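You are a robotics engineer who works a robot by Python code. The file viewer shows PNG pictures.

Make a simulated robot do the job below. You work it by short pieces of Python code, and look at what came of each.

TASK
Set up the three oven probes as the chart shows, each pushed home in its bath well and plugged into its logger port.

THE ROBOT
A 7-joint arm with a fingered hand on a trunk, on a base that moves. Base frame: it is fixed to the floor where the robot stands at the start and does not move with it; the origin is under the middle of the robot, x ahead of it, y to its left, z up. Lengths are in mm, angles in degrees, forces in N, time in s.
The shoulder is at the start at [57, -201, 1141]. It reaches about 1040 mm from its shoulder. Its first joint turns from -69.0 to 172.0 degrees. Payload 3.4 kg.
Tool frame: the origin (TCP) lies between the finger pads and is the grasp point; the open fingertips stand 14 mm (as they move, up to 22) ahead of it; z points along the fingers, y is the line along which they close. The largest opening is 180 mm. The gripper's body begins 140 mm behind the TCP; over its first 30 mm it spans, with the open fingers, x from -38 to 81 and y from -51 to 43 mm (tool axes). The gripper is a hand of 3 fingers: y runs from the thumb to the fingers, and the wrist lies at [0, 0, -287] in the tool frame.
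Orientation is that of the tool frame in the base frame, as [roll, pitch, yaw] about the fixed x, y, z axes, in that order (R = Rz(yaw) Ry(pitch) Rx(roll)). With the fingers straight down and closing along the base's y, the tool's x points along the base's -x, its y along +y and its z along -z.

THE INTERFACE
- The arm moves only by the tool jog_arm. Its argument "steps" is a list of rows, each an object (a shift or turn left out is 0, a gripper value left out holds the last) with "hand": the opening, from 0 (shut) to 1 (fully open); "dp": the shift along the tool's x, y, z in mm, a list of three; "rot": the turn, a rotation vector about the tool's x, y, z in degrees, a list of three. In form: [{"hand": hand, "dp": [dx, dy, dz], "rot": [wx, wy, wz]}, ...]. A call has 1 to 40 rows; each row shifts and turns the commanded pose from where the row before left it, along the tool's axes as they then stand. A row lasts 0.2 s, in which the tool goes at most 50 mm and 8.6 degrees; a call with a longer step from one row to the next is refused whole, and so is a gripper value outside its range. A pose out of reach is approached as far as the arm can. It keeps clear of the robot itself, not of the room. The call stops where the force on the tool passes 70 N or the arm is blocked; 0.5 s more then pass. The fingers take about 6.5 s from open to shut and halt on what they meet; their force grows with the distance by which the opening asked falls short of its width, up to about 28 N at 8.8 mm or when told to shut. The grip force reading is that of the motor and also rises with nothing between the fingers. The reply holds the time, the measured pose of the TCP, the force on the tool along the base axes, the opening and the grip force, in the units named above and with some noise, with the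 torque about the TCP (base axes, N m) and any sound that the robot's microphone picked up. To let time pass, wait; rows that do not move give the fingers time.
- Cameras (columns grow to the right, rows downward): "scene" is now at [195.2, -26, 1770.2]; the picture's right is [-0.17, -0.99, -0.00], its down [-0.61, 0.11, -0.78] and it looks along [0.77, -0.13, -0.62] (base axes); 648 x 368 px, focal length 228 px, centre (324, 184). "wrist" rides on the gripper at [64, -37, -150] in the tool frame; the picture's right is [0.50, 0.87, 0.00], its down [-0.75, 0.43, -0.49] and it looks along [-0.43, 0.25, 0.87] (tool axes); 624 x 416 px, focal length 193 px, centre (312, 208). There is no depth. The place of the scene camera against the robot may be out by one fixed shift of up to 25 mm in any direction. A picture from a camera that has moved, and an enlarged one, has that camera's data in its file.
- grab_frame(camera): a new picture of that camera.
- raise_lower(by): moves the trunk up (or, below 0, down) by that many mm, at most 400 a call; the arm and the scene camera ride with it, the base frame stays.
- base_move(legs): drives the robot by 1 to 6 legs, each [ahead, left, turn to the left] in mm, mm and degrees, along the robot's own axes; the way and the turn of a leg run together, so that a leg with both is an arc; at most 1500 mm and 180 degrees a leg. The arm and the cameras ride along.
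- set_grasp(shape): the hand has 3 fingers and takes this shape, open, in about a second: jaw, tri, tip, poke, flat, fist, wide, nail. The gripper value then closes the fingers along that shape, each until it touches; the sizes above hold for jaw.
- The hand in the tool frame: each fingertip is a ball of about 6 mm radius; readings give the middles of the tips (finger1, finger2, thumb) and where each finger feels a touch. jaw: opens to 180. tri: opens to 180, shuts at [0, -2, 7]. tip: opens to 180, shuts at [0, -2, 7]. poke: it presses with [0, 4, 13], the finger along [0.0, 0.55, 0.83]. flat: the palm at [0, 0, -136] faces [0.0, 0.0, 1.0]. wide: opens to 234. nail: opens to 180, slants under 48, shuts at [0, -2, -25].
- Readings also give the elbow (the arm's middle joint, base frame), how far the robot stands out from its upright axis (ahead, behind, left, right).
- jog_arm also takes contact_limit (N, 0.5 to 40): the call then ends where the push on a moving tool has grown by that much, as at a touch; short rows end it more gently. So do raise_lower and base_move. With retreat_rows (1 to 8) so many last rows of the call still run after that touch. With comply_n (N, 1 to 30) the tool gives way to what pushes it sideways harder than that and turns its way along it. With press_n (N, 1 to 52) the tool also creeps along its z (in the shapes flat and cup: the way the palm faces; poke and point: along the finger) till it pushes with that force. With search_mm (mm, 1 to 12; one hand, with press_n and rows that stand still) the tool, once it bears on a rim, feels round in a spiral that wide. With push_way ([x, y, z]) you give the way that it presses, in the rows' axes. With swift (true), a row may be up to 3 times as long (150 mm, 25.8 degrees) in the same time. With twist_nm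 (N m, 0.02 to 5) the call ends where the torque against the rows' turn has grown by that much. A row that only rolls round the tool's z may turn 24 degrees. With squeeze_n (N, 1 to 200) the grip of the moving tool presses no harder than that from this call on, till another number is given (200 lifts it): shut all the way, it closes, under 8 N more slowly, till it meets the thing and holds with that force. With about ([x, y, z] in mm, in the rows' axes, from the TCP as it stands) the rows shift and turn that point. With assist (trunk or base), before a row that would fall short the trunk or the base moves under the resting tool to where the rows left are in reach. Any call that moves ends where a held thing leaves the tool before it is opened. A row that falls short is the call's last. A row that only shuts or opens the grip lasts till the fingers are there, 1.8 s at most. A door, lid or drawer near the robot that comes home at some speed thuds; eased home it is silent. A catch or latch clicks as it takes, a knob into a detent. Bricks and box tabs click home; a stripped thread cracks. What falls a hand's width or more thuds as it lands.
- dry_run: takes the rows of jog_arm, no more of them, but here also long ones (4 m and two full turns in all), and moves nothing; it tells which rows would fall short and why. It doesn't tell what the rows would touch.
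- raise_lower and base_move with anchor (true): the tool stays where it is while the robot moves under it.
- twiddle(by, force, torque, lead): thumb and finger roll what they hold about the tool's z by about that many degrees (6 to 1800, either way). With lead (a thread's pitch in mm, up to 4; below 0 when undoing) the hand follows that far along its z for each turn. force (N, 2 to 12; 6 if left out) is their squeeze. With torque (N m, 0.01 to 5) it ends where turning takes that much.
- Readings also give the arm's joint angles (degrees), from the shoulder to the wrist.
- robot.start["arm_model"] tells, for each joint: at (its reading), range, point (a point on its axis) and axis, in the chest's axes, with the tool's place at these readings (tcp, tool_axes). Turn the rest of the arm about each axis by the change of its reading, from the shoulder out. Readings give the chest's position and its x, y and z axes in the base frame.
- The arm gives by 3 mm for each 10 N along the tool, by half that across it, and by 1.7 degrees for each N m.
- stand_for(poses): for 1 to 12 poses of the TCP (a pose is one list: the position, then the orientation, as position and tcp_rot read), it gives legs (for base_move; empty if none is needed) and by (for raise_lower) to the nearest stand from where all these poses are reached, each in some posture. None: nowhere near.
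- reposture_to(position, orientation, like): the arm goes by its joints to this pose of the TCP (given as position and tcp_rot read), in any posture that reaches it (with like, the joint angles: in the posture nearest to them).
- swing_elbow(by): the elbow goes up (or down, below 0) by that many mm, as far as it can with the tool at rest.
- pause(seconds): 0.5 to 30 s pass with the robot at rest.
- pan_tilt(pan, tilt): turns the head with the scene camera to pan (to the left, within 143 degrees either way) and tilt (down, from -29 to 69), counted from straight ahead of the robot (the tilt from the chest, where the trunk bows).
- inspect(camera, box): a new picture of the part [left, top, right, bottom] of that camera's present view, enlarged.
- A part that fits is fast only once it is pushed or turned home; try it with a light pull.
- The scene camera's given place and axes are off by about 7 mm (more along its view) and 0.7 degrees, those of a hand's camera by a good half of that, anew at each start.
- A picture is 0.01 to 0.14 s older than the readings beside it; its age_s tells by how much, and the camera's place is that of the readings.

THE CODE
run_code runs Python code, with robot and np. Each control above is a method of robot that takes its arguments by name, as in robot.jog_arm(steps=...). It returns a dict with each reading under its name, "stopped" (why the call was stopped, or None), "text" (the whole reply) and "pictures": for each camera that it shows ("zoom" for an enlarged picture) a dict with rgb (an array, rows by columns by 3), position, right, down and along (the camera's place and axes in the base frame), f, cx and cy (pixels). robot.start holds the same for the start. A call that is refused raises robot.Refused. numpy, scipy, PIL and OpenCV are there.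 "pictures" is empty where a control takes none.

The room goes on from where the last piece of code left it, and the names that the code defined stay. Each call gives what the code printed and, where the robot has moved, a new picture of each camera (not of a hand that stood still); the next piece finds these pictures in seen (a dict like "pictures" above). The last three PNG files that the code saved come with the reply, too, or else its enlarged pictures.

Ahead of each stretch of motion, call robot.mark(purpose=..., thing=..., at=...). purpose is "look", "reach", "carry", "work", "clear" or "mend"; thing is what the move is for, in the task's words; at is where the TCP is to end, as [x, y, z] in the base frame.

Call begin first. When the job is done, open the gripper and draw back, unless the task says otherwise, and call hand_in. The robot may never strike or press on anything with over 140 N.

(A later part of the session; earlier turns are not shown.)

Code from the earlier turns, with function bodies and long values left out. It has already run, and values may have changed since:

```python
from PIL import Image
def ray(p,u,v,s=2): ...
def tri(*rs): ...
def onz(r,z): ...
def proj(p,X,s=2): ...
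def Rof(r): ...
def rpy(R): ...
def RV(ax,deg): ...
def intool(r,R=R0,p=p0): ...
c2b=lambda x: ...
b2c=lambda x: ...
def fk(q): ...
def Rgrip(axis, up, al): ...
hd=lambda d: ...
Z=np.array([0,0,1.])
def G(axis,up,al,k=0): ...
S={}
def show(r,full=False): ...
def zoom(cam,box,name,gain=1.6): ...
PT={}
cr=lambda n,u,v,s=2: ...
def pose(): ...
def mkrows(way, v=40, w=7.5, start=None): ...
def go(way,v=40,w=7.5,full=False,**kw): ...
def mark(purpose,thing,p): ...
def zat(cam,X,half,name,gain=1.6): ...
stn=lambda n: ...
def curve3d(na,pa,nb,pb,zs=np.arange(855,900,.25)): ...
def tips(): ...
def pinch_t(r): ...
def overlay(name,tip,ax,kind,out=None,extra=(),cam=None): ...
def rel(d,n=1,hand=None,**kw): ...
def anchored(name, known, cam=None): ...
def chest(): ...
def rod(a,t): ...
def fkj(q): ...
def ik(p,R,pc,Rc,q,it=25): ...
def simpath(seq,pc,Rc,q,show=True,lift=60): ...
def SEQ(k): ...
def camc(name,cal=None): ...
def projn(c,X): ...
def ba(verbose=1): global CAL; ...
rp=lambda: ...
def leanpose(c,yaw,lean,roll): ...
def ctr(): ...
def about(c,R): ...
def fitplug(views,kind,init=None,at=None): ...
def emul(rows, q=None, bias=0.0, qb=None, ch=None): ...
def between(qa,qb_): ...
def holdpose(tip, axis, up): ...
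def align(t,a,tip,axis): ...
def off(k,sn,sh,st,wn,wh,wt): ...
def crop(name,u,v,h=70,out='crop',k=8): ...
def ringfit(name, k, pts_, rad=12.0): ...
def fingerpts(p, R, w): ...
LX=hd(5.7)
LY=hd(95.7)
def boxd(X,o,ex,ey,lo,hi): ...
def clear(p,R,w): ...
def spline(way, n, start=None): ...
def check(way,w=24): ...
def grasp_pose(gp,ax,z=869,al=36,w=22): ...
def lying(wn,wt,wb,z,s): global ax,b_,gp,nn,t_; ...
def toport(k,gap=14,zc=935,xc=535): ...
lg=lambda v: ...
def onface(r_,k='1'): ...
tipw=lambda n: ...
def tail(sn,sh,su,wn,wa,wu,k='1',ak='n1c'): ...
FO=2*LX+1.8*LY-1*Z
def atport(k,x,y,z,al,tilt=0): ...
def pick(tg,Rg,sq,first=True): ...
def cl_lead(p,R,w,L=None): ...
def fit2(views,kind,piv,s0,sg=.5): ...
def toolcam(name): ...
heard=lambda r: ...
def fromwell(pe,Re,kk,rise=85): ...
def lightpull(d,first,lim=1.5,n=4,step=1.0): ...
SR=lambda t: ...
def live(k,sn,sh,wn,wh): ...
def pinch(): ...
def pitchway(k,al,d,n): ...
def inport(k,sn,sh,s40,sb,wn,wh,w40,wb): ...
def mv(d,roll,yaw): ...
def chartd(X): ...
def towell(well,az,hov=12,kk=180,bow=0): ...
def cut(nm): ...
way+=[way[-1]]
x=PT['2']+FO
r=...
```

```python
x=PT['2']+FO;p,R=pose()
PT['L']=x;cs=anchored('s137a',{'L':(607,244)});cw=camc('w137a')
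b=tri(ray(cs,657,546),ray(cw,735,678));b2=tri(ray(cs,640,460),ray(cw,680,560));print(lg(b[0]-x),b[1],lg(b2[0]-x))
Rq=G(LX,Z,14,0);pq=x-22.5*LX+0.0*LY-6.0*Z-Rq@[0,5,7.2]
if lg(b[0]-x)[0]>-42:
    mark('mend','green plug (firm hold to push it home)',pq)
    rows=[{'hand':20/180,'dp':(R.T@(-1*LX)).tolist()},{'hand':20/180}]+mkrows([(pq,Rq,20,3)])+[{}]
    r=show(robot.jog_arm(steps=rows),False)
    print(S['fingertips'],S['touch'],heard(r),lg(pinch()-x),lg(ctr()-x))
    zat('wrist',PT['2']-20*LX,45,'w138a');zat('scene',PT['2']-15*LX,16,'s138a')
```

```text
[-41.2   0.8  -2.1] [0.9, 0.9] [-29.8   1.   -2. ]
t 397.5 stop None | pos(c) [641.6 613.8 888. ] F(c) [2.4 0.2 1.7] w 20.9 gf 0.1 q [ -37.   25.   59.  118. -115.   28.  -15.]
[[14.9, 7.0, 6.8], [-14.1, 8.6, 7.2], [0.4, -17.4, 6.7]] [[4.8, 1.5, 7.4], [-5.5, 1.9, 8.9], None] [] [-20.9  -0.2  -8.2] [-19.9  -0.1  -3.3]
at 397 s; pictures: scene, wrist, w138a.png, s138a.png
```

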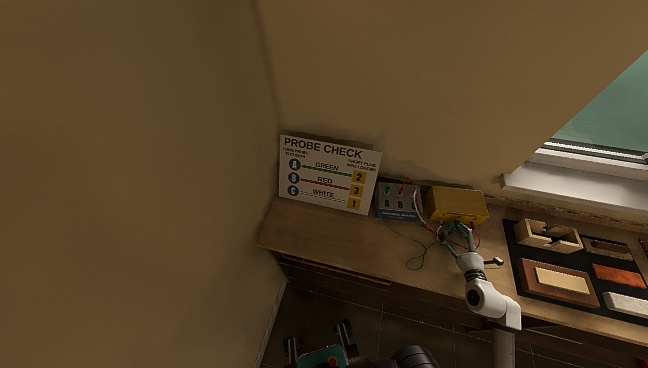

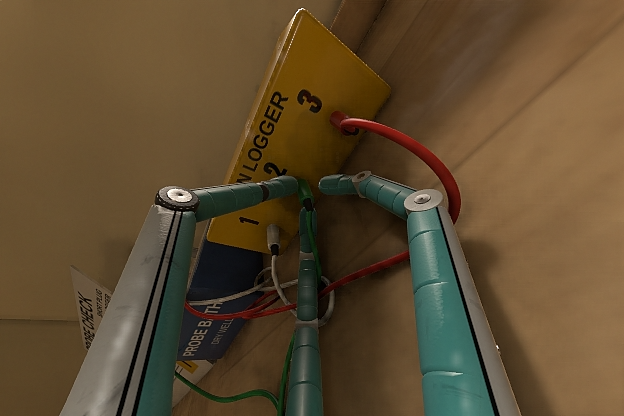

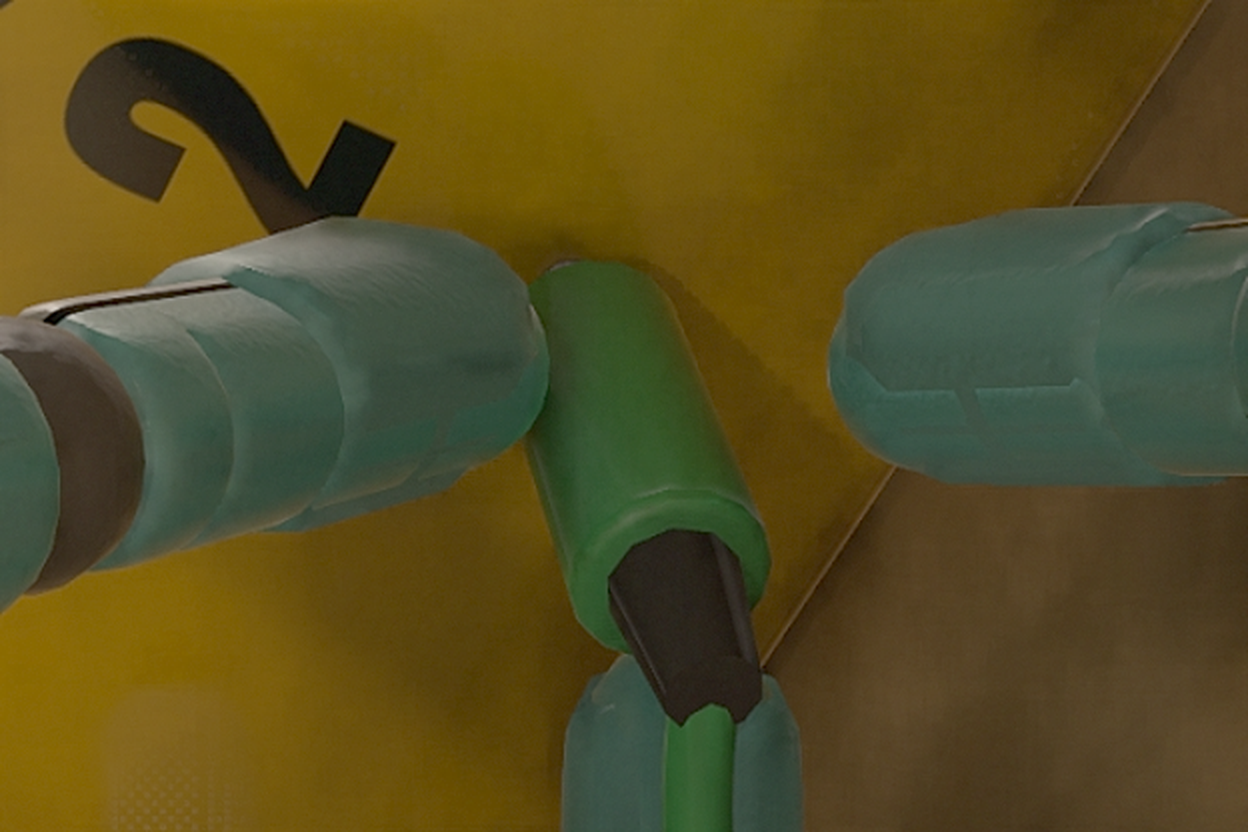

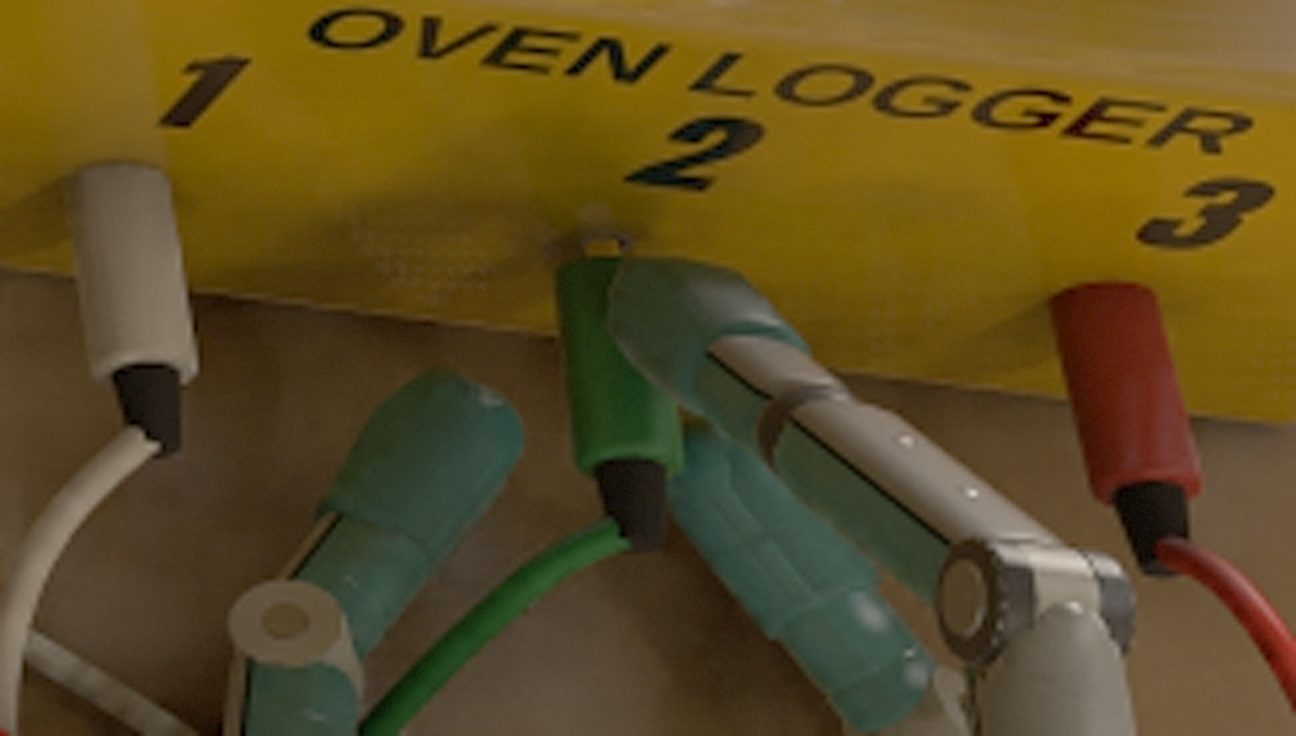

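```python
p,R=pose();p1=p+3.2*Z-1.2*LX+0.3*LY
r=go([(p1,R,16,1),(p1,R,0,1),(p1,R,0,1)],squeeze_n=12);print(S['fingertips'],S['touch'],lg(ctr()-x))
if S['grip_width']>5.5:
    mark('work','green plug into logger port 2',p1+4*LX)
    r=rel(10.5*LX-0.7*Z,6,still=1,contact_limit=15)
    print(S['fingertips'],S['touch'],heard(r),lg(ctr()-x),lg(b2c(r['contact_force'])))
zat('wrist',PT['2']-20*LX,45,'w139a');zat('scene',PT['2']-15*LX,16,'s139a')
```

```text
t 399.0 stop None | pos(c) [640.8 613.  890.6] F(c) [ 0.3  0.3 -0.7] w 11.7 gf 12.7 q [ -37.   26.   60.  118. -115.   28.  -14.]
[[8.5, 5.3, 6.7], [-5.6, 4.6, 6.1], [-0.1, -11.7, 6.5]] [[5.2, 2.2, 6.4], [-4.2, 2.0, 6.9], [-1.1, -8.2, 7.2]] [-20.8  -0.8  -0.7]
t 400.6 stop None | pos(c) [645.5 615.1 891. ] F(c) [-8.7 -0.6  0.1] w 12.1 gf 11.8 q [ -36.   26.   59.  118. -116.   29.  -14.]
[[7.8, 5.8, 6.7], [-7.2, 5.6, 6.3], [-1.1, -11.0, 6.2]] [[5.1, 2.9, 6.6], [-4.7, 2.2, 6.2], [0.1, -6.6, 6.2]] ['heard: snap'] [-15.9   0.8  -0.3] [-8.7  0.2  0.1]
at 401 s; pictures: scene, wrist, w139a.png, s139a.png
```

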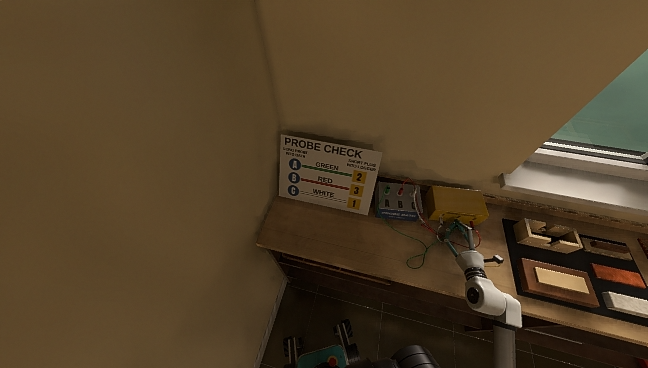

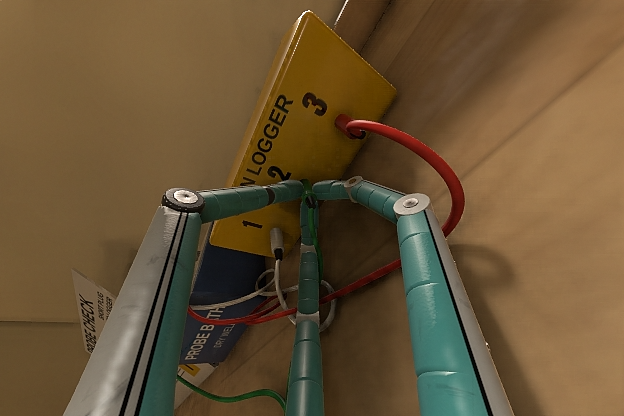

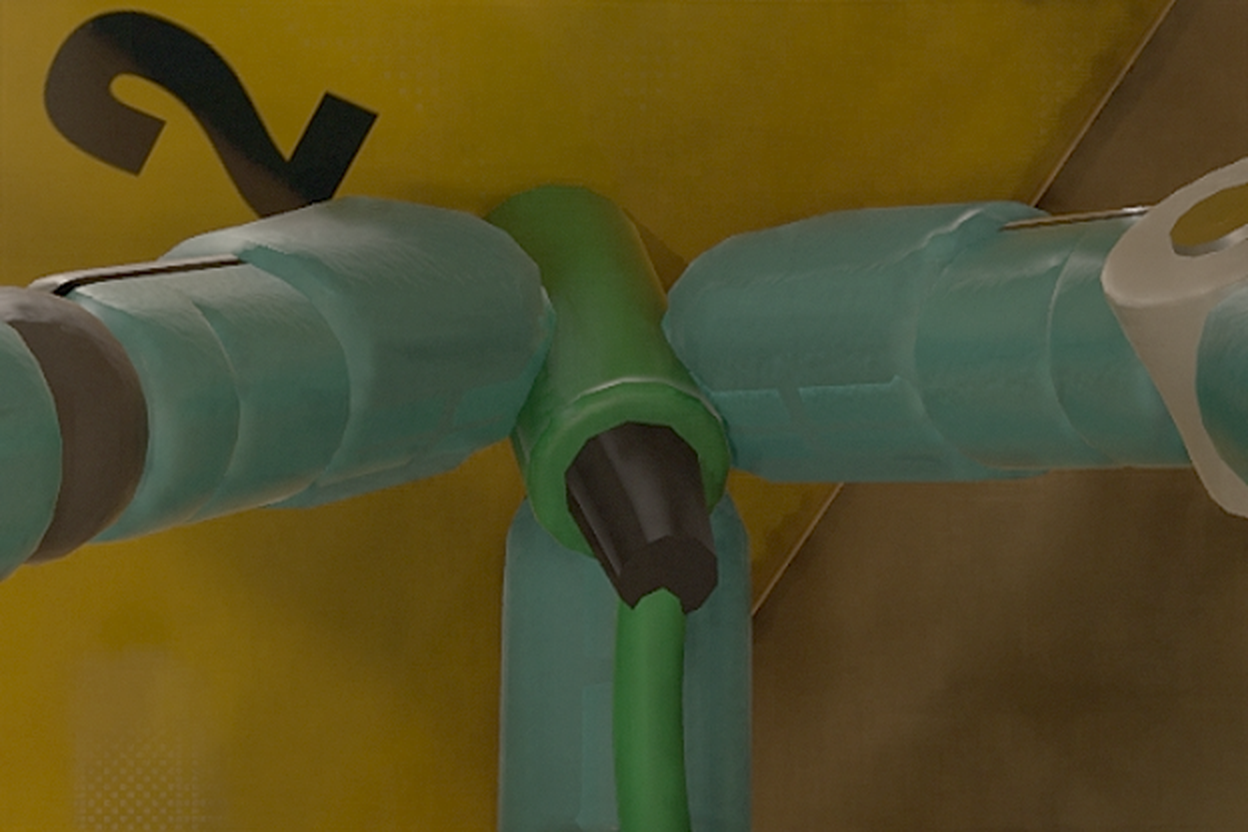

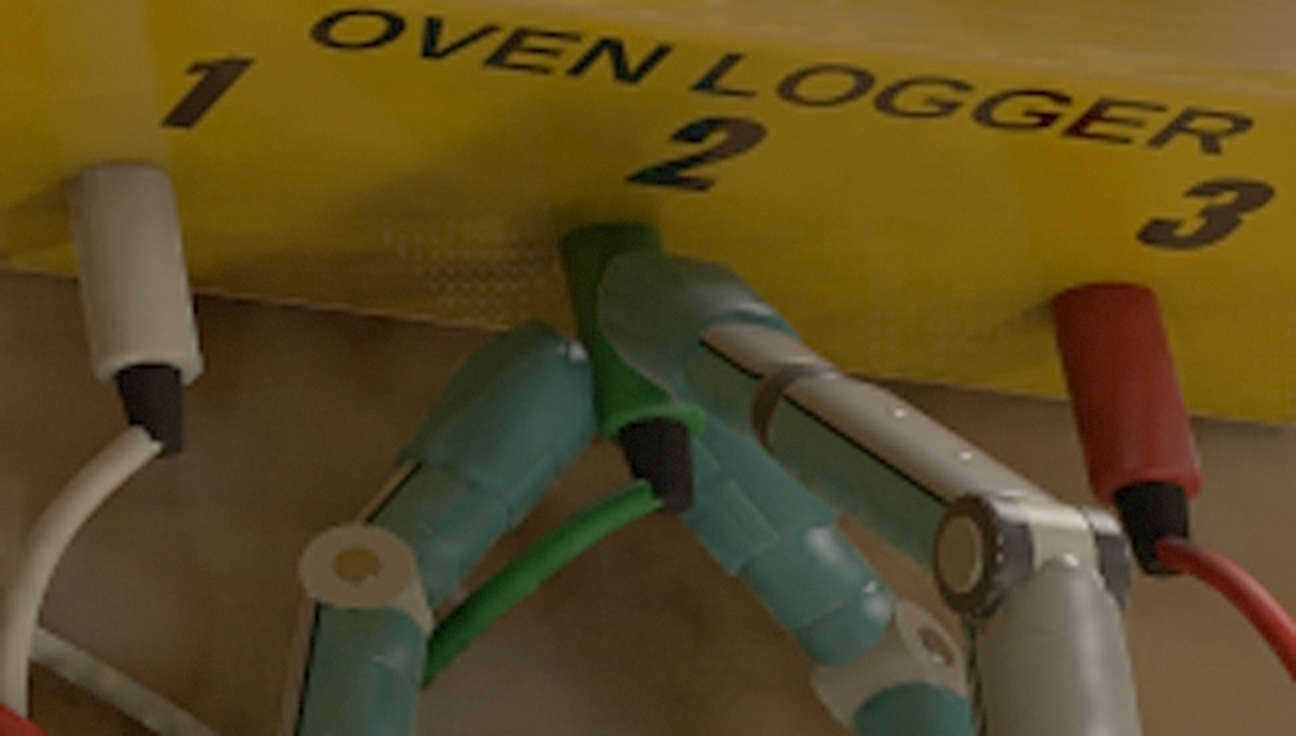

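```python
mark('work','green plug (light pull)',pose()[0]-2*LX)
print(lightpull(-LX,6.3,lim=1.5,n=3,step=0.9),lg(ctr()-x))
zat('wrist',PT['2']-20*LX,45,'w140a');zat('scene',PT['2']-15*LX,16,'s140a');zoom('scene',[370,180,530,290],'s140b')
```

```text
t 401.7 stop None | pos(c) [645.3 614.3 891.3] F(c) [ 2.5 -0.1  0.6] w 11.8 gf 11.3 q [ -36.   26.   59.  118. -116.   28.  -14.]
    [] [652.  614.9 889.6] [ 1.3 -0.1 -0.6] -1.3
t 402.6 stop None | pos(c) [644.9 614.5 891.3] F(c) [ 3.3 -0.7  0.4] w 11.6 gf 12.3 q [ -36.   26.   59.  118. -116.   29.  -14.]
    [] [651.7 615.2 889.6] [ 3.4 -0.6  0.1] -3.3
True [-16.5   0.3  -0. ]
at 403 s; pictures: scene, wrist, w140a.png, s140a.png, s140b.png
```

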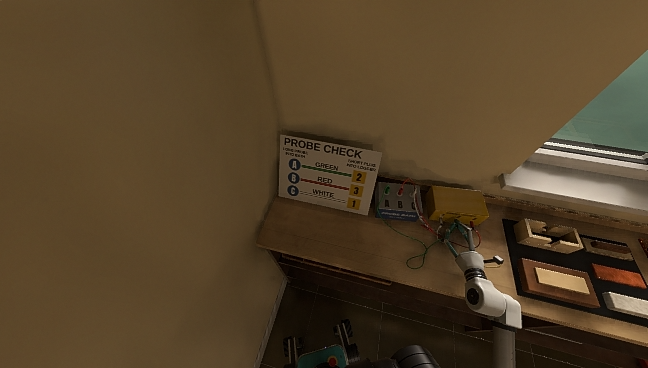

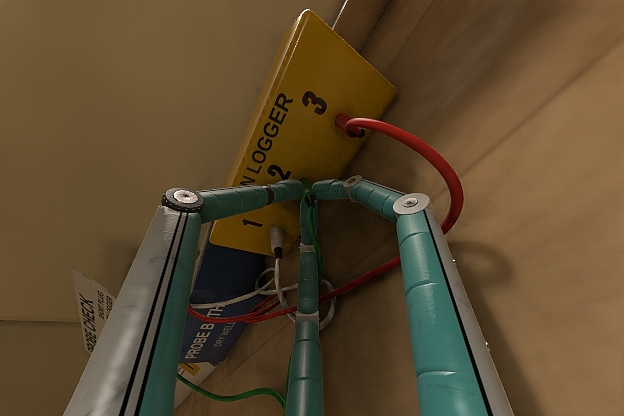

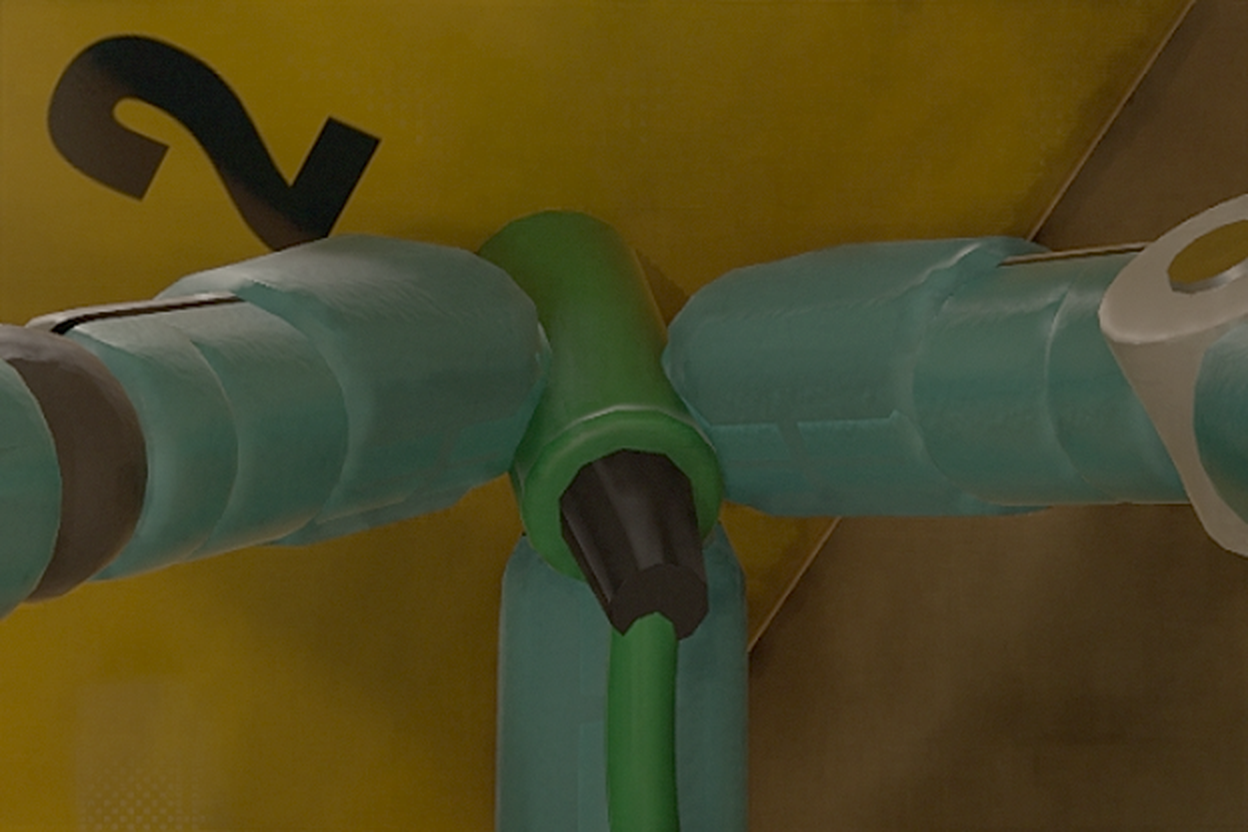

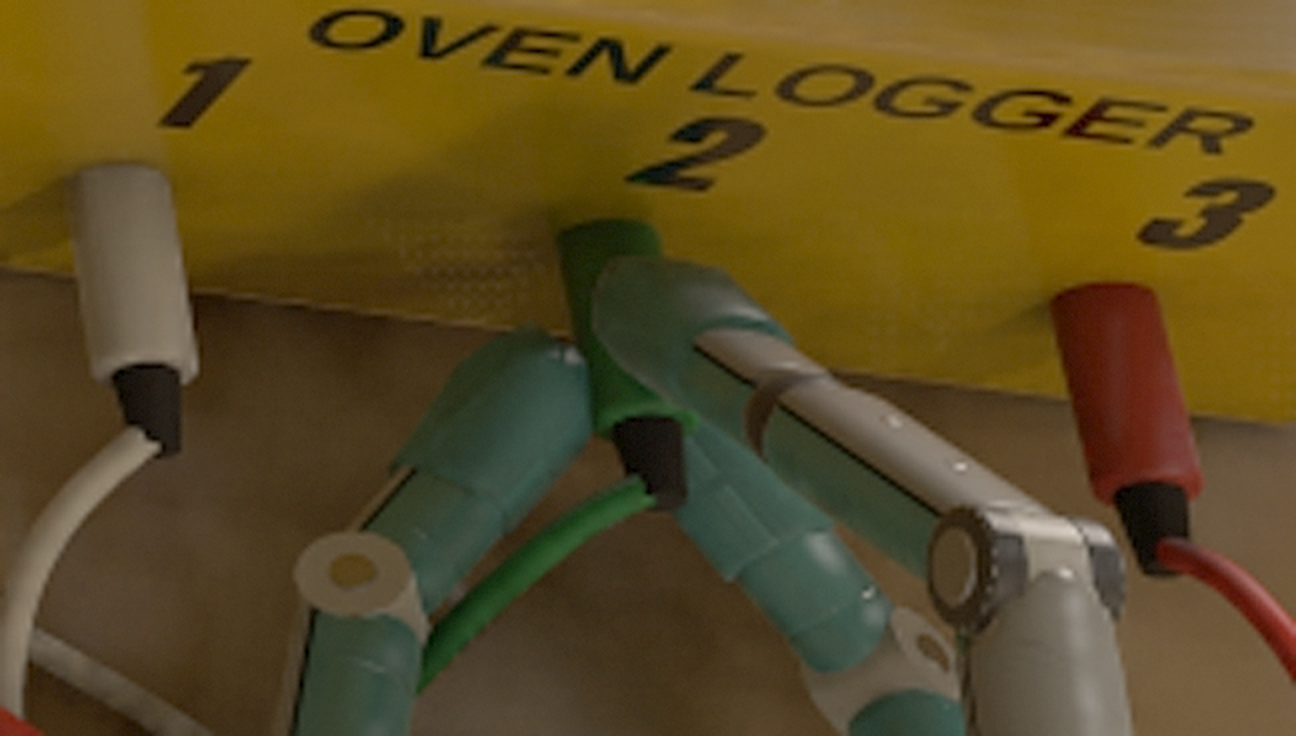

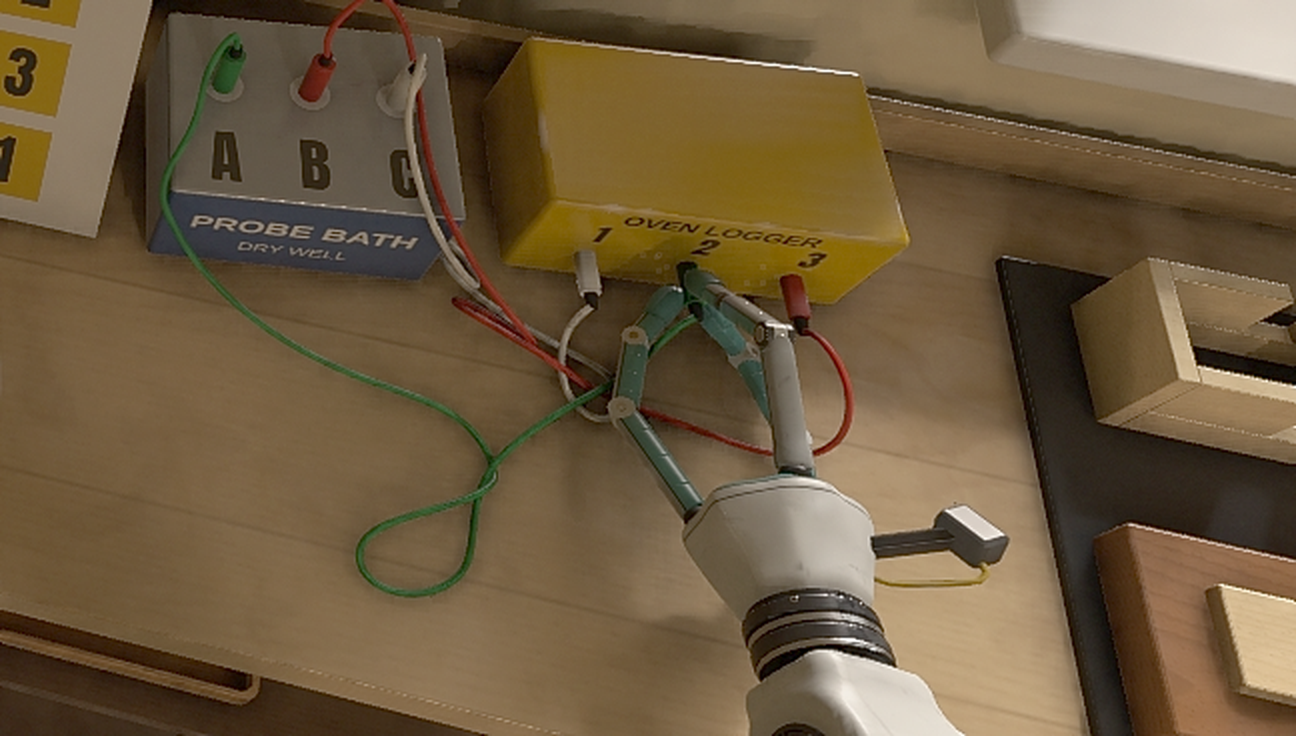

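```python
p,R=pose()
w0=[(p+2.2*LX,R,26,3)]
w1=spline([(p-12*LX+45*Z,G(hd(7),Z,19,0),26),([590,608,985],G(hd(7),Z,25,0),50),([540,595,1040],G(hd(7),Z,30,0),90)],None,(p+2.2*LX,R))
ok=check(w0+w1);print([w[2] for w in w1])
mark('clear','green plug',w1[-1][0])
if 'every row' in robot.dry_run(steps=mkrows(w0+w1,49,8.55))['text']:
    r=show(robot.jog_arm(steps=mkrows(w0+w1,49,8.55)+[{'hand':0.52}],squeeze_n=200),False);print(heard(r))
    zoom('scene',[270,120,510,290],'s141a');zat('scene',PT['2']-15*LX,24,'s141b');zat('scene',PT['B']+15*Z,24,'s141c')
```

```text
11 rows {'chart': 306.6, 'bath': 106.6, 'logger': -0.2, 'top': 9.6} (array([-50.,  34.,  97., 129., -98.,  66.,   1.]), 107, array([  7., 495., 980.]), np.float64(0.0)) every row is in reach
[26, 26, 50, 50, 90, 90, 90, 90]
t 406.1 stop None | pos(c) [ 536.8  594.9 1038.5] F(c) [-0.1 -0.2  0.9] w 93.9 gf 0.0 q [-47.  33.  96. 130. -98.  68.  -1.]
[]
at 406 s; pictures: scene, wrist, s141a.png, s141b.png, s141c.png
```

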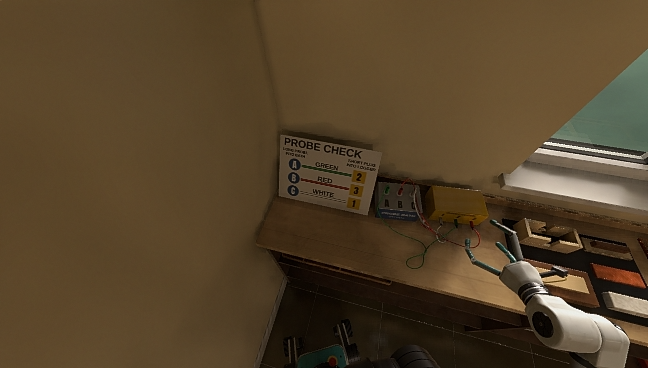

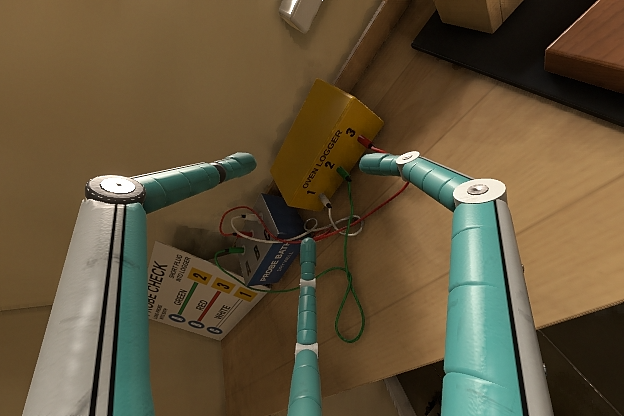

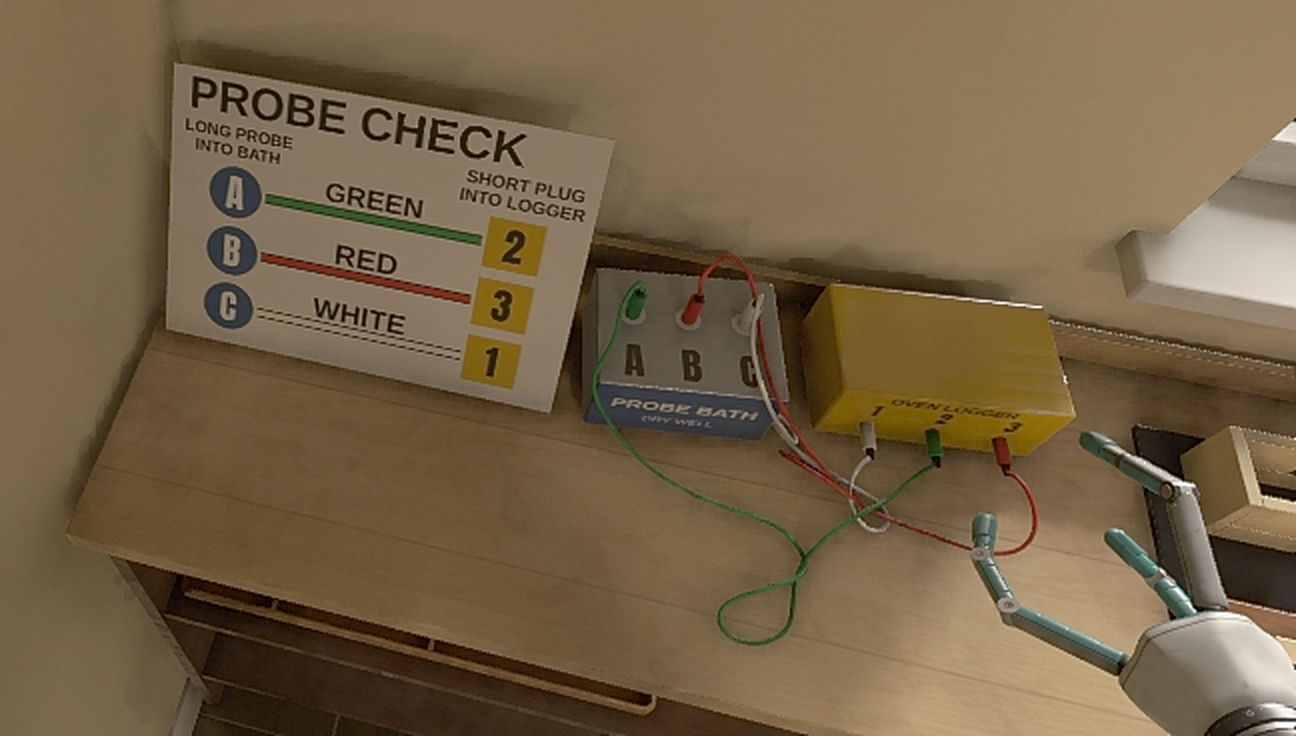

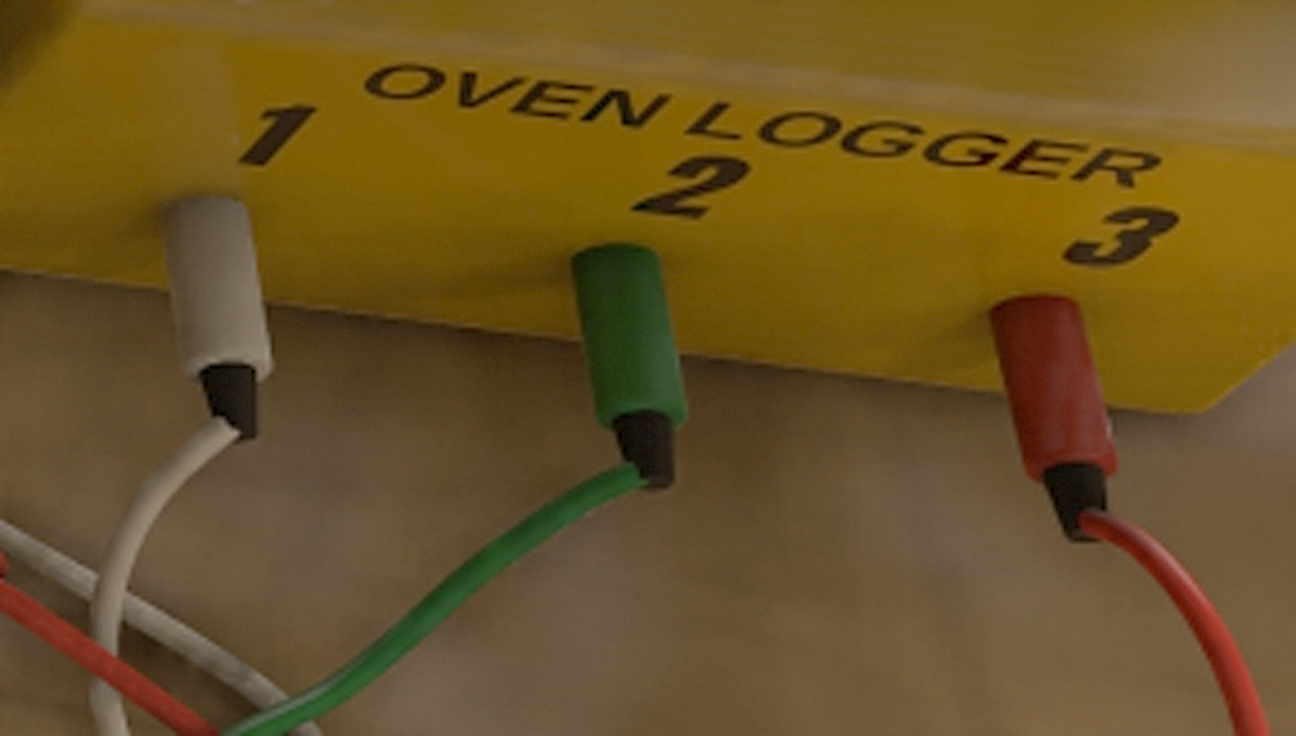

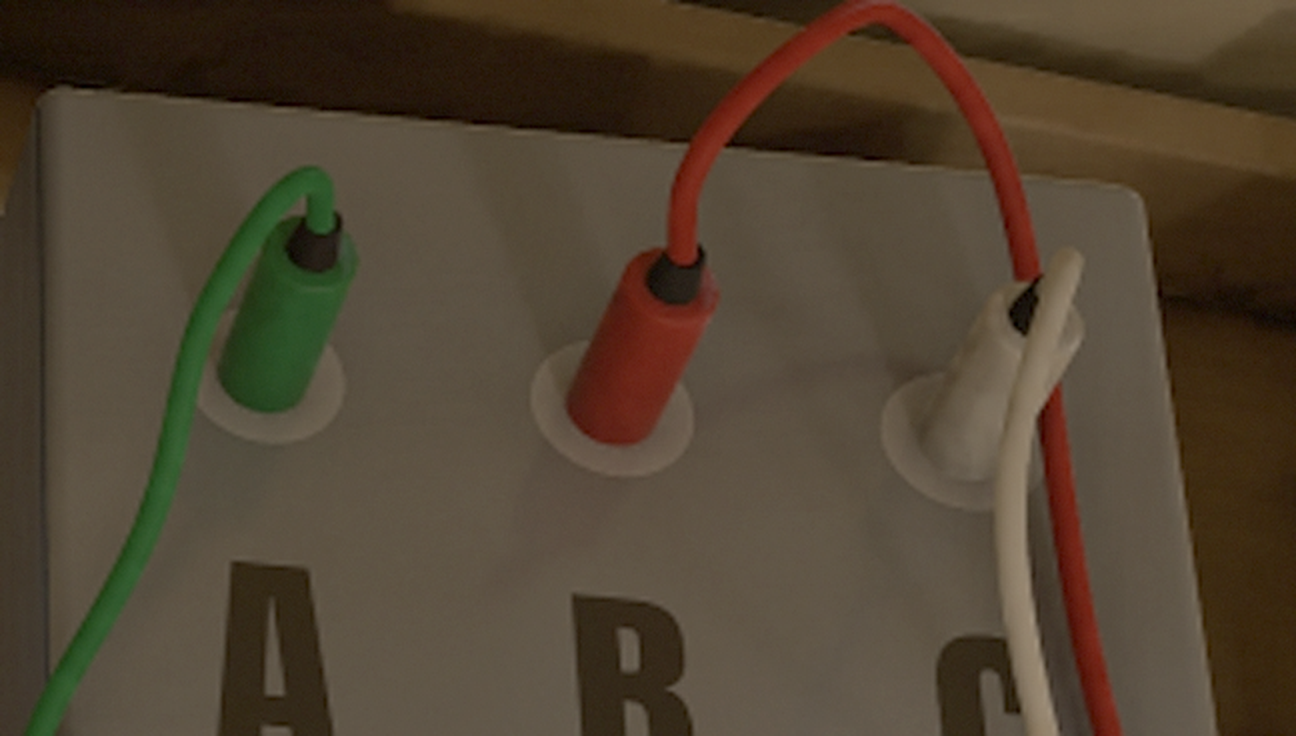

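```python
zat('wrist',PT['B']+15*Z,50,'w142a');zat('wrist',PT['2']-15*LX,70,'w142b');
```

```text
at 406 s; pictures: w142a.png, w142b.png
```

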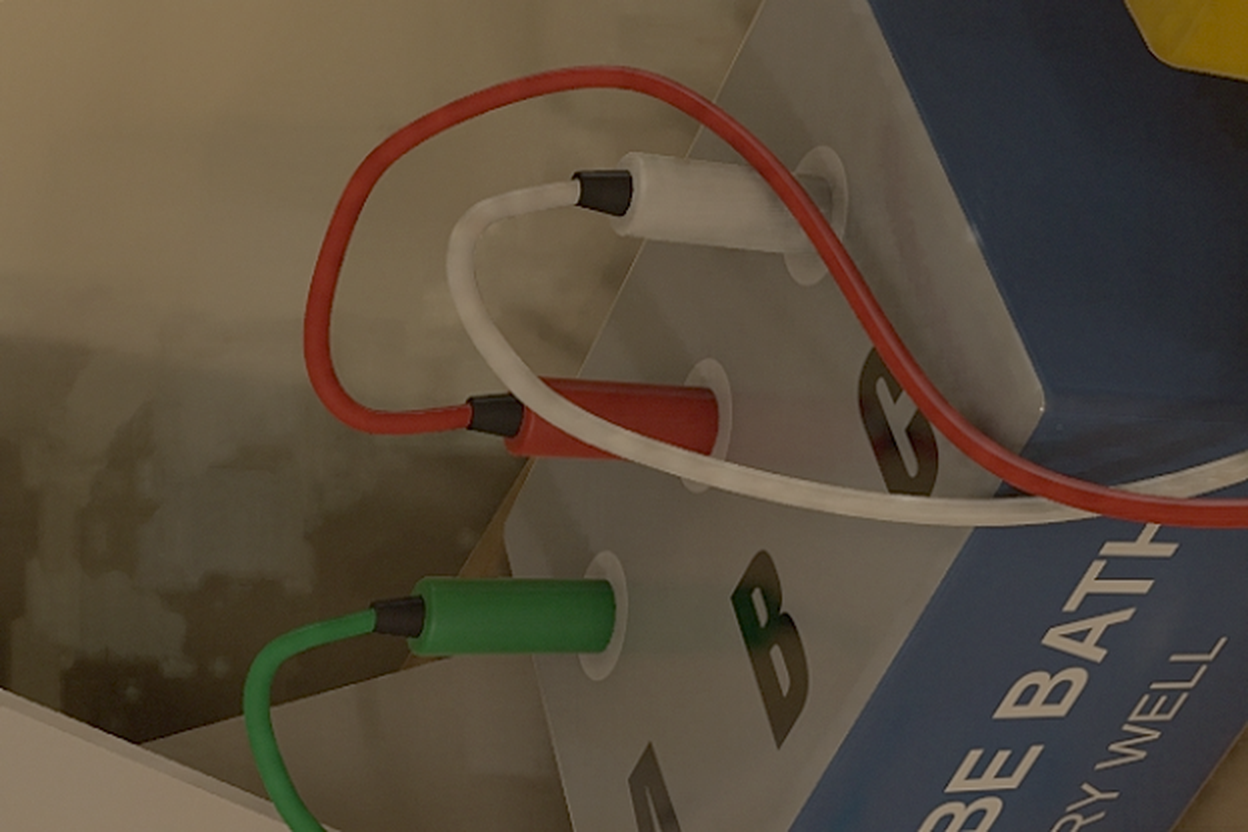

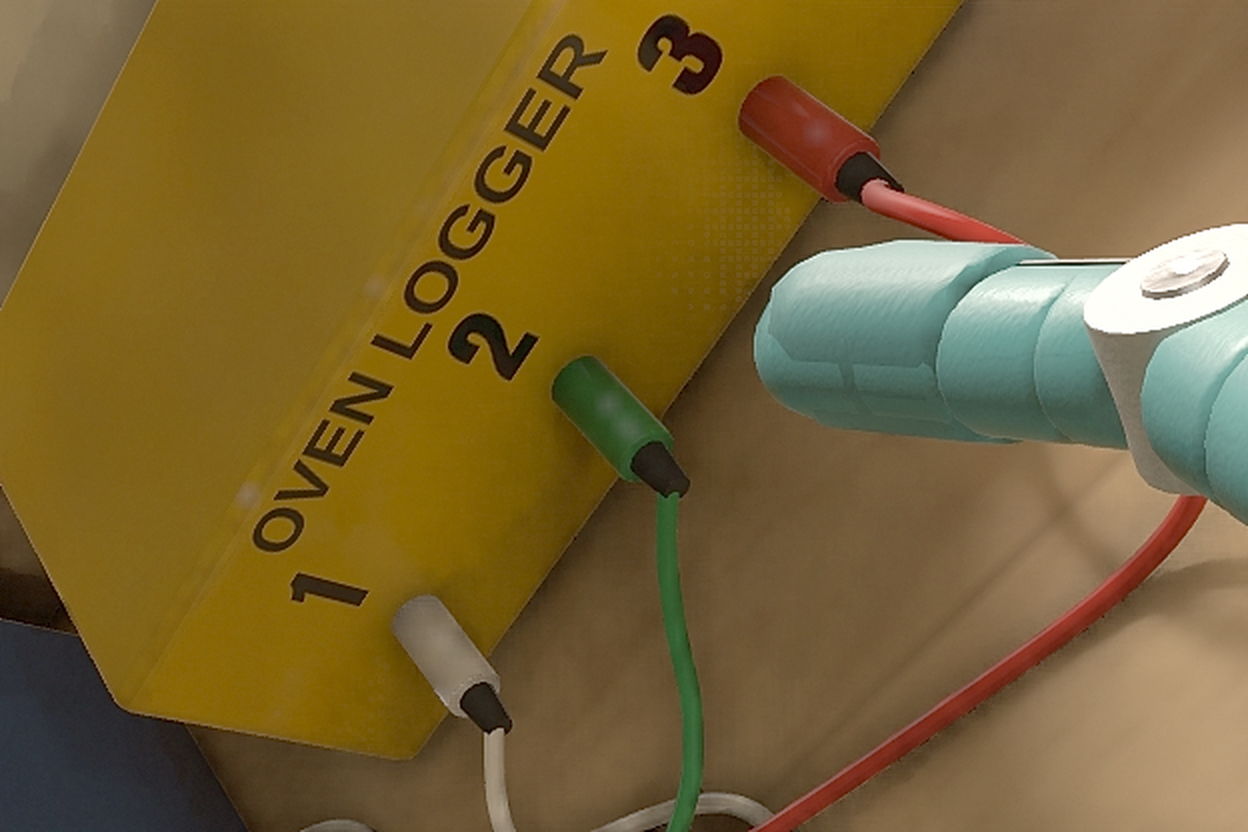

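Request:
hand_in()

```text
Handed in.
```

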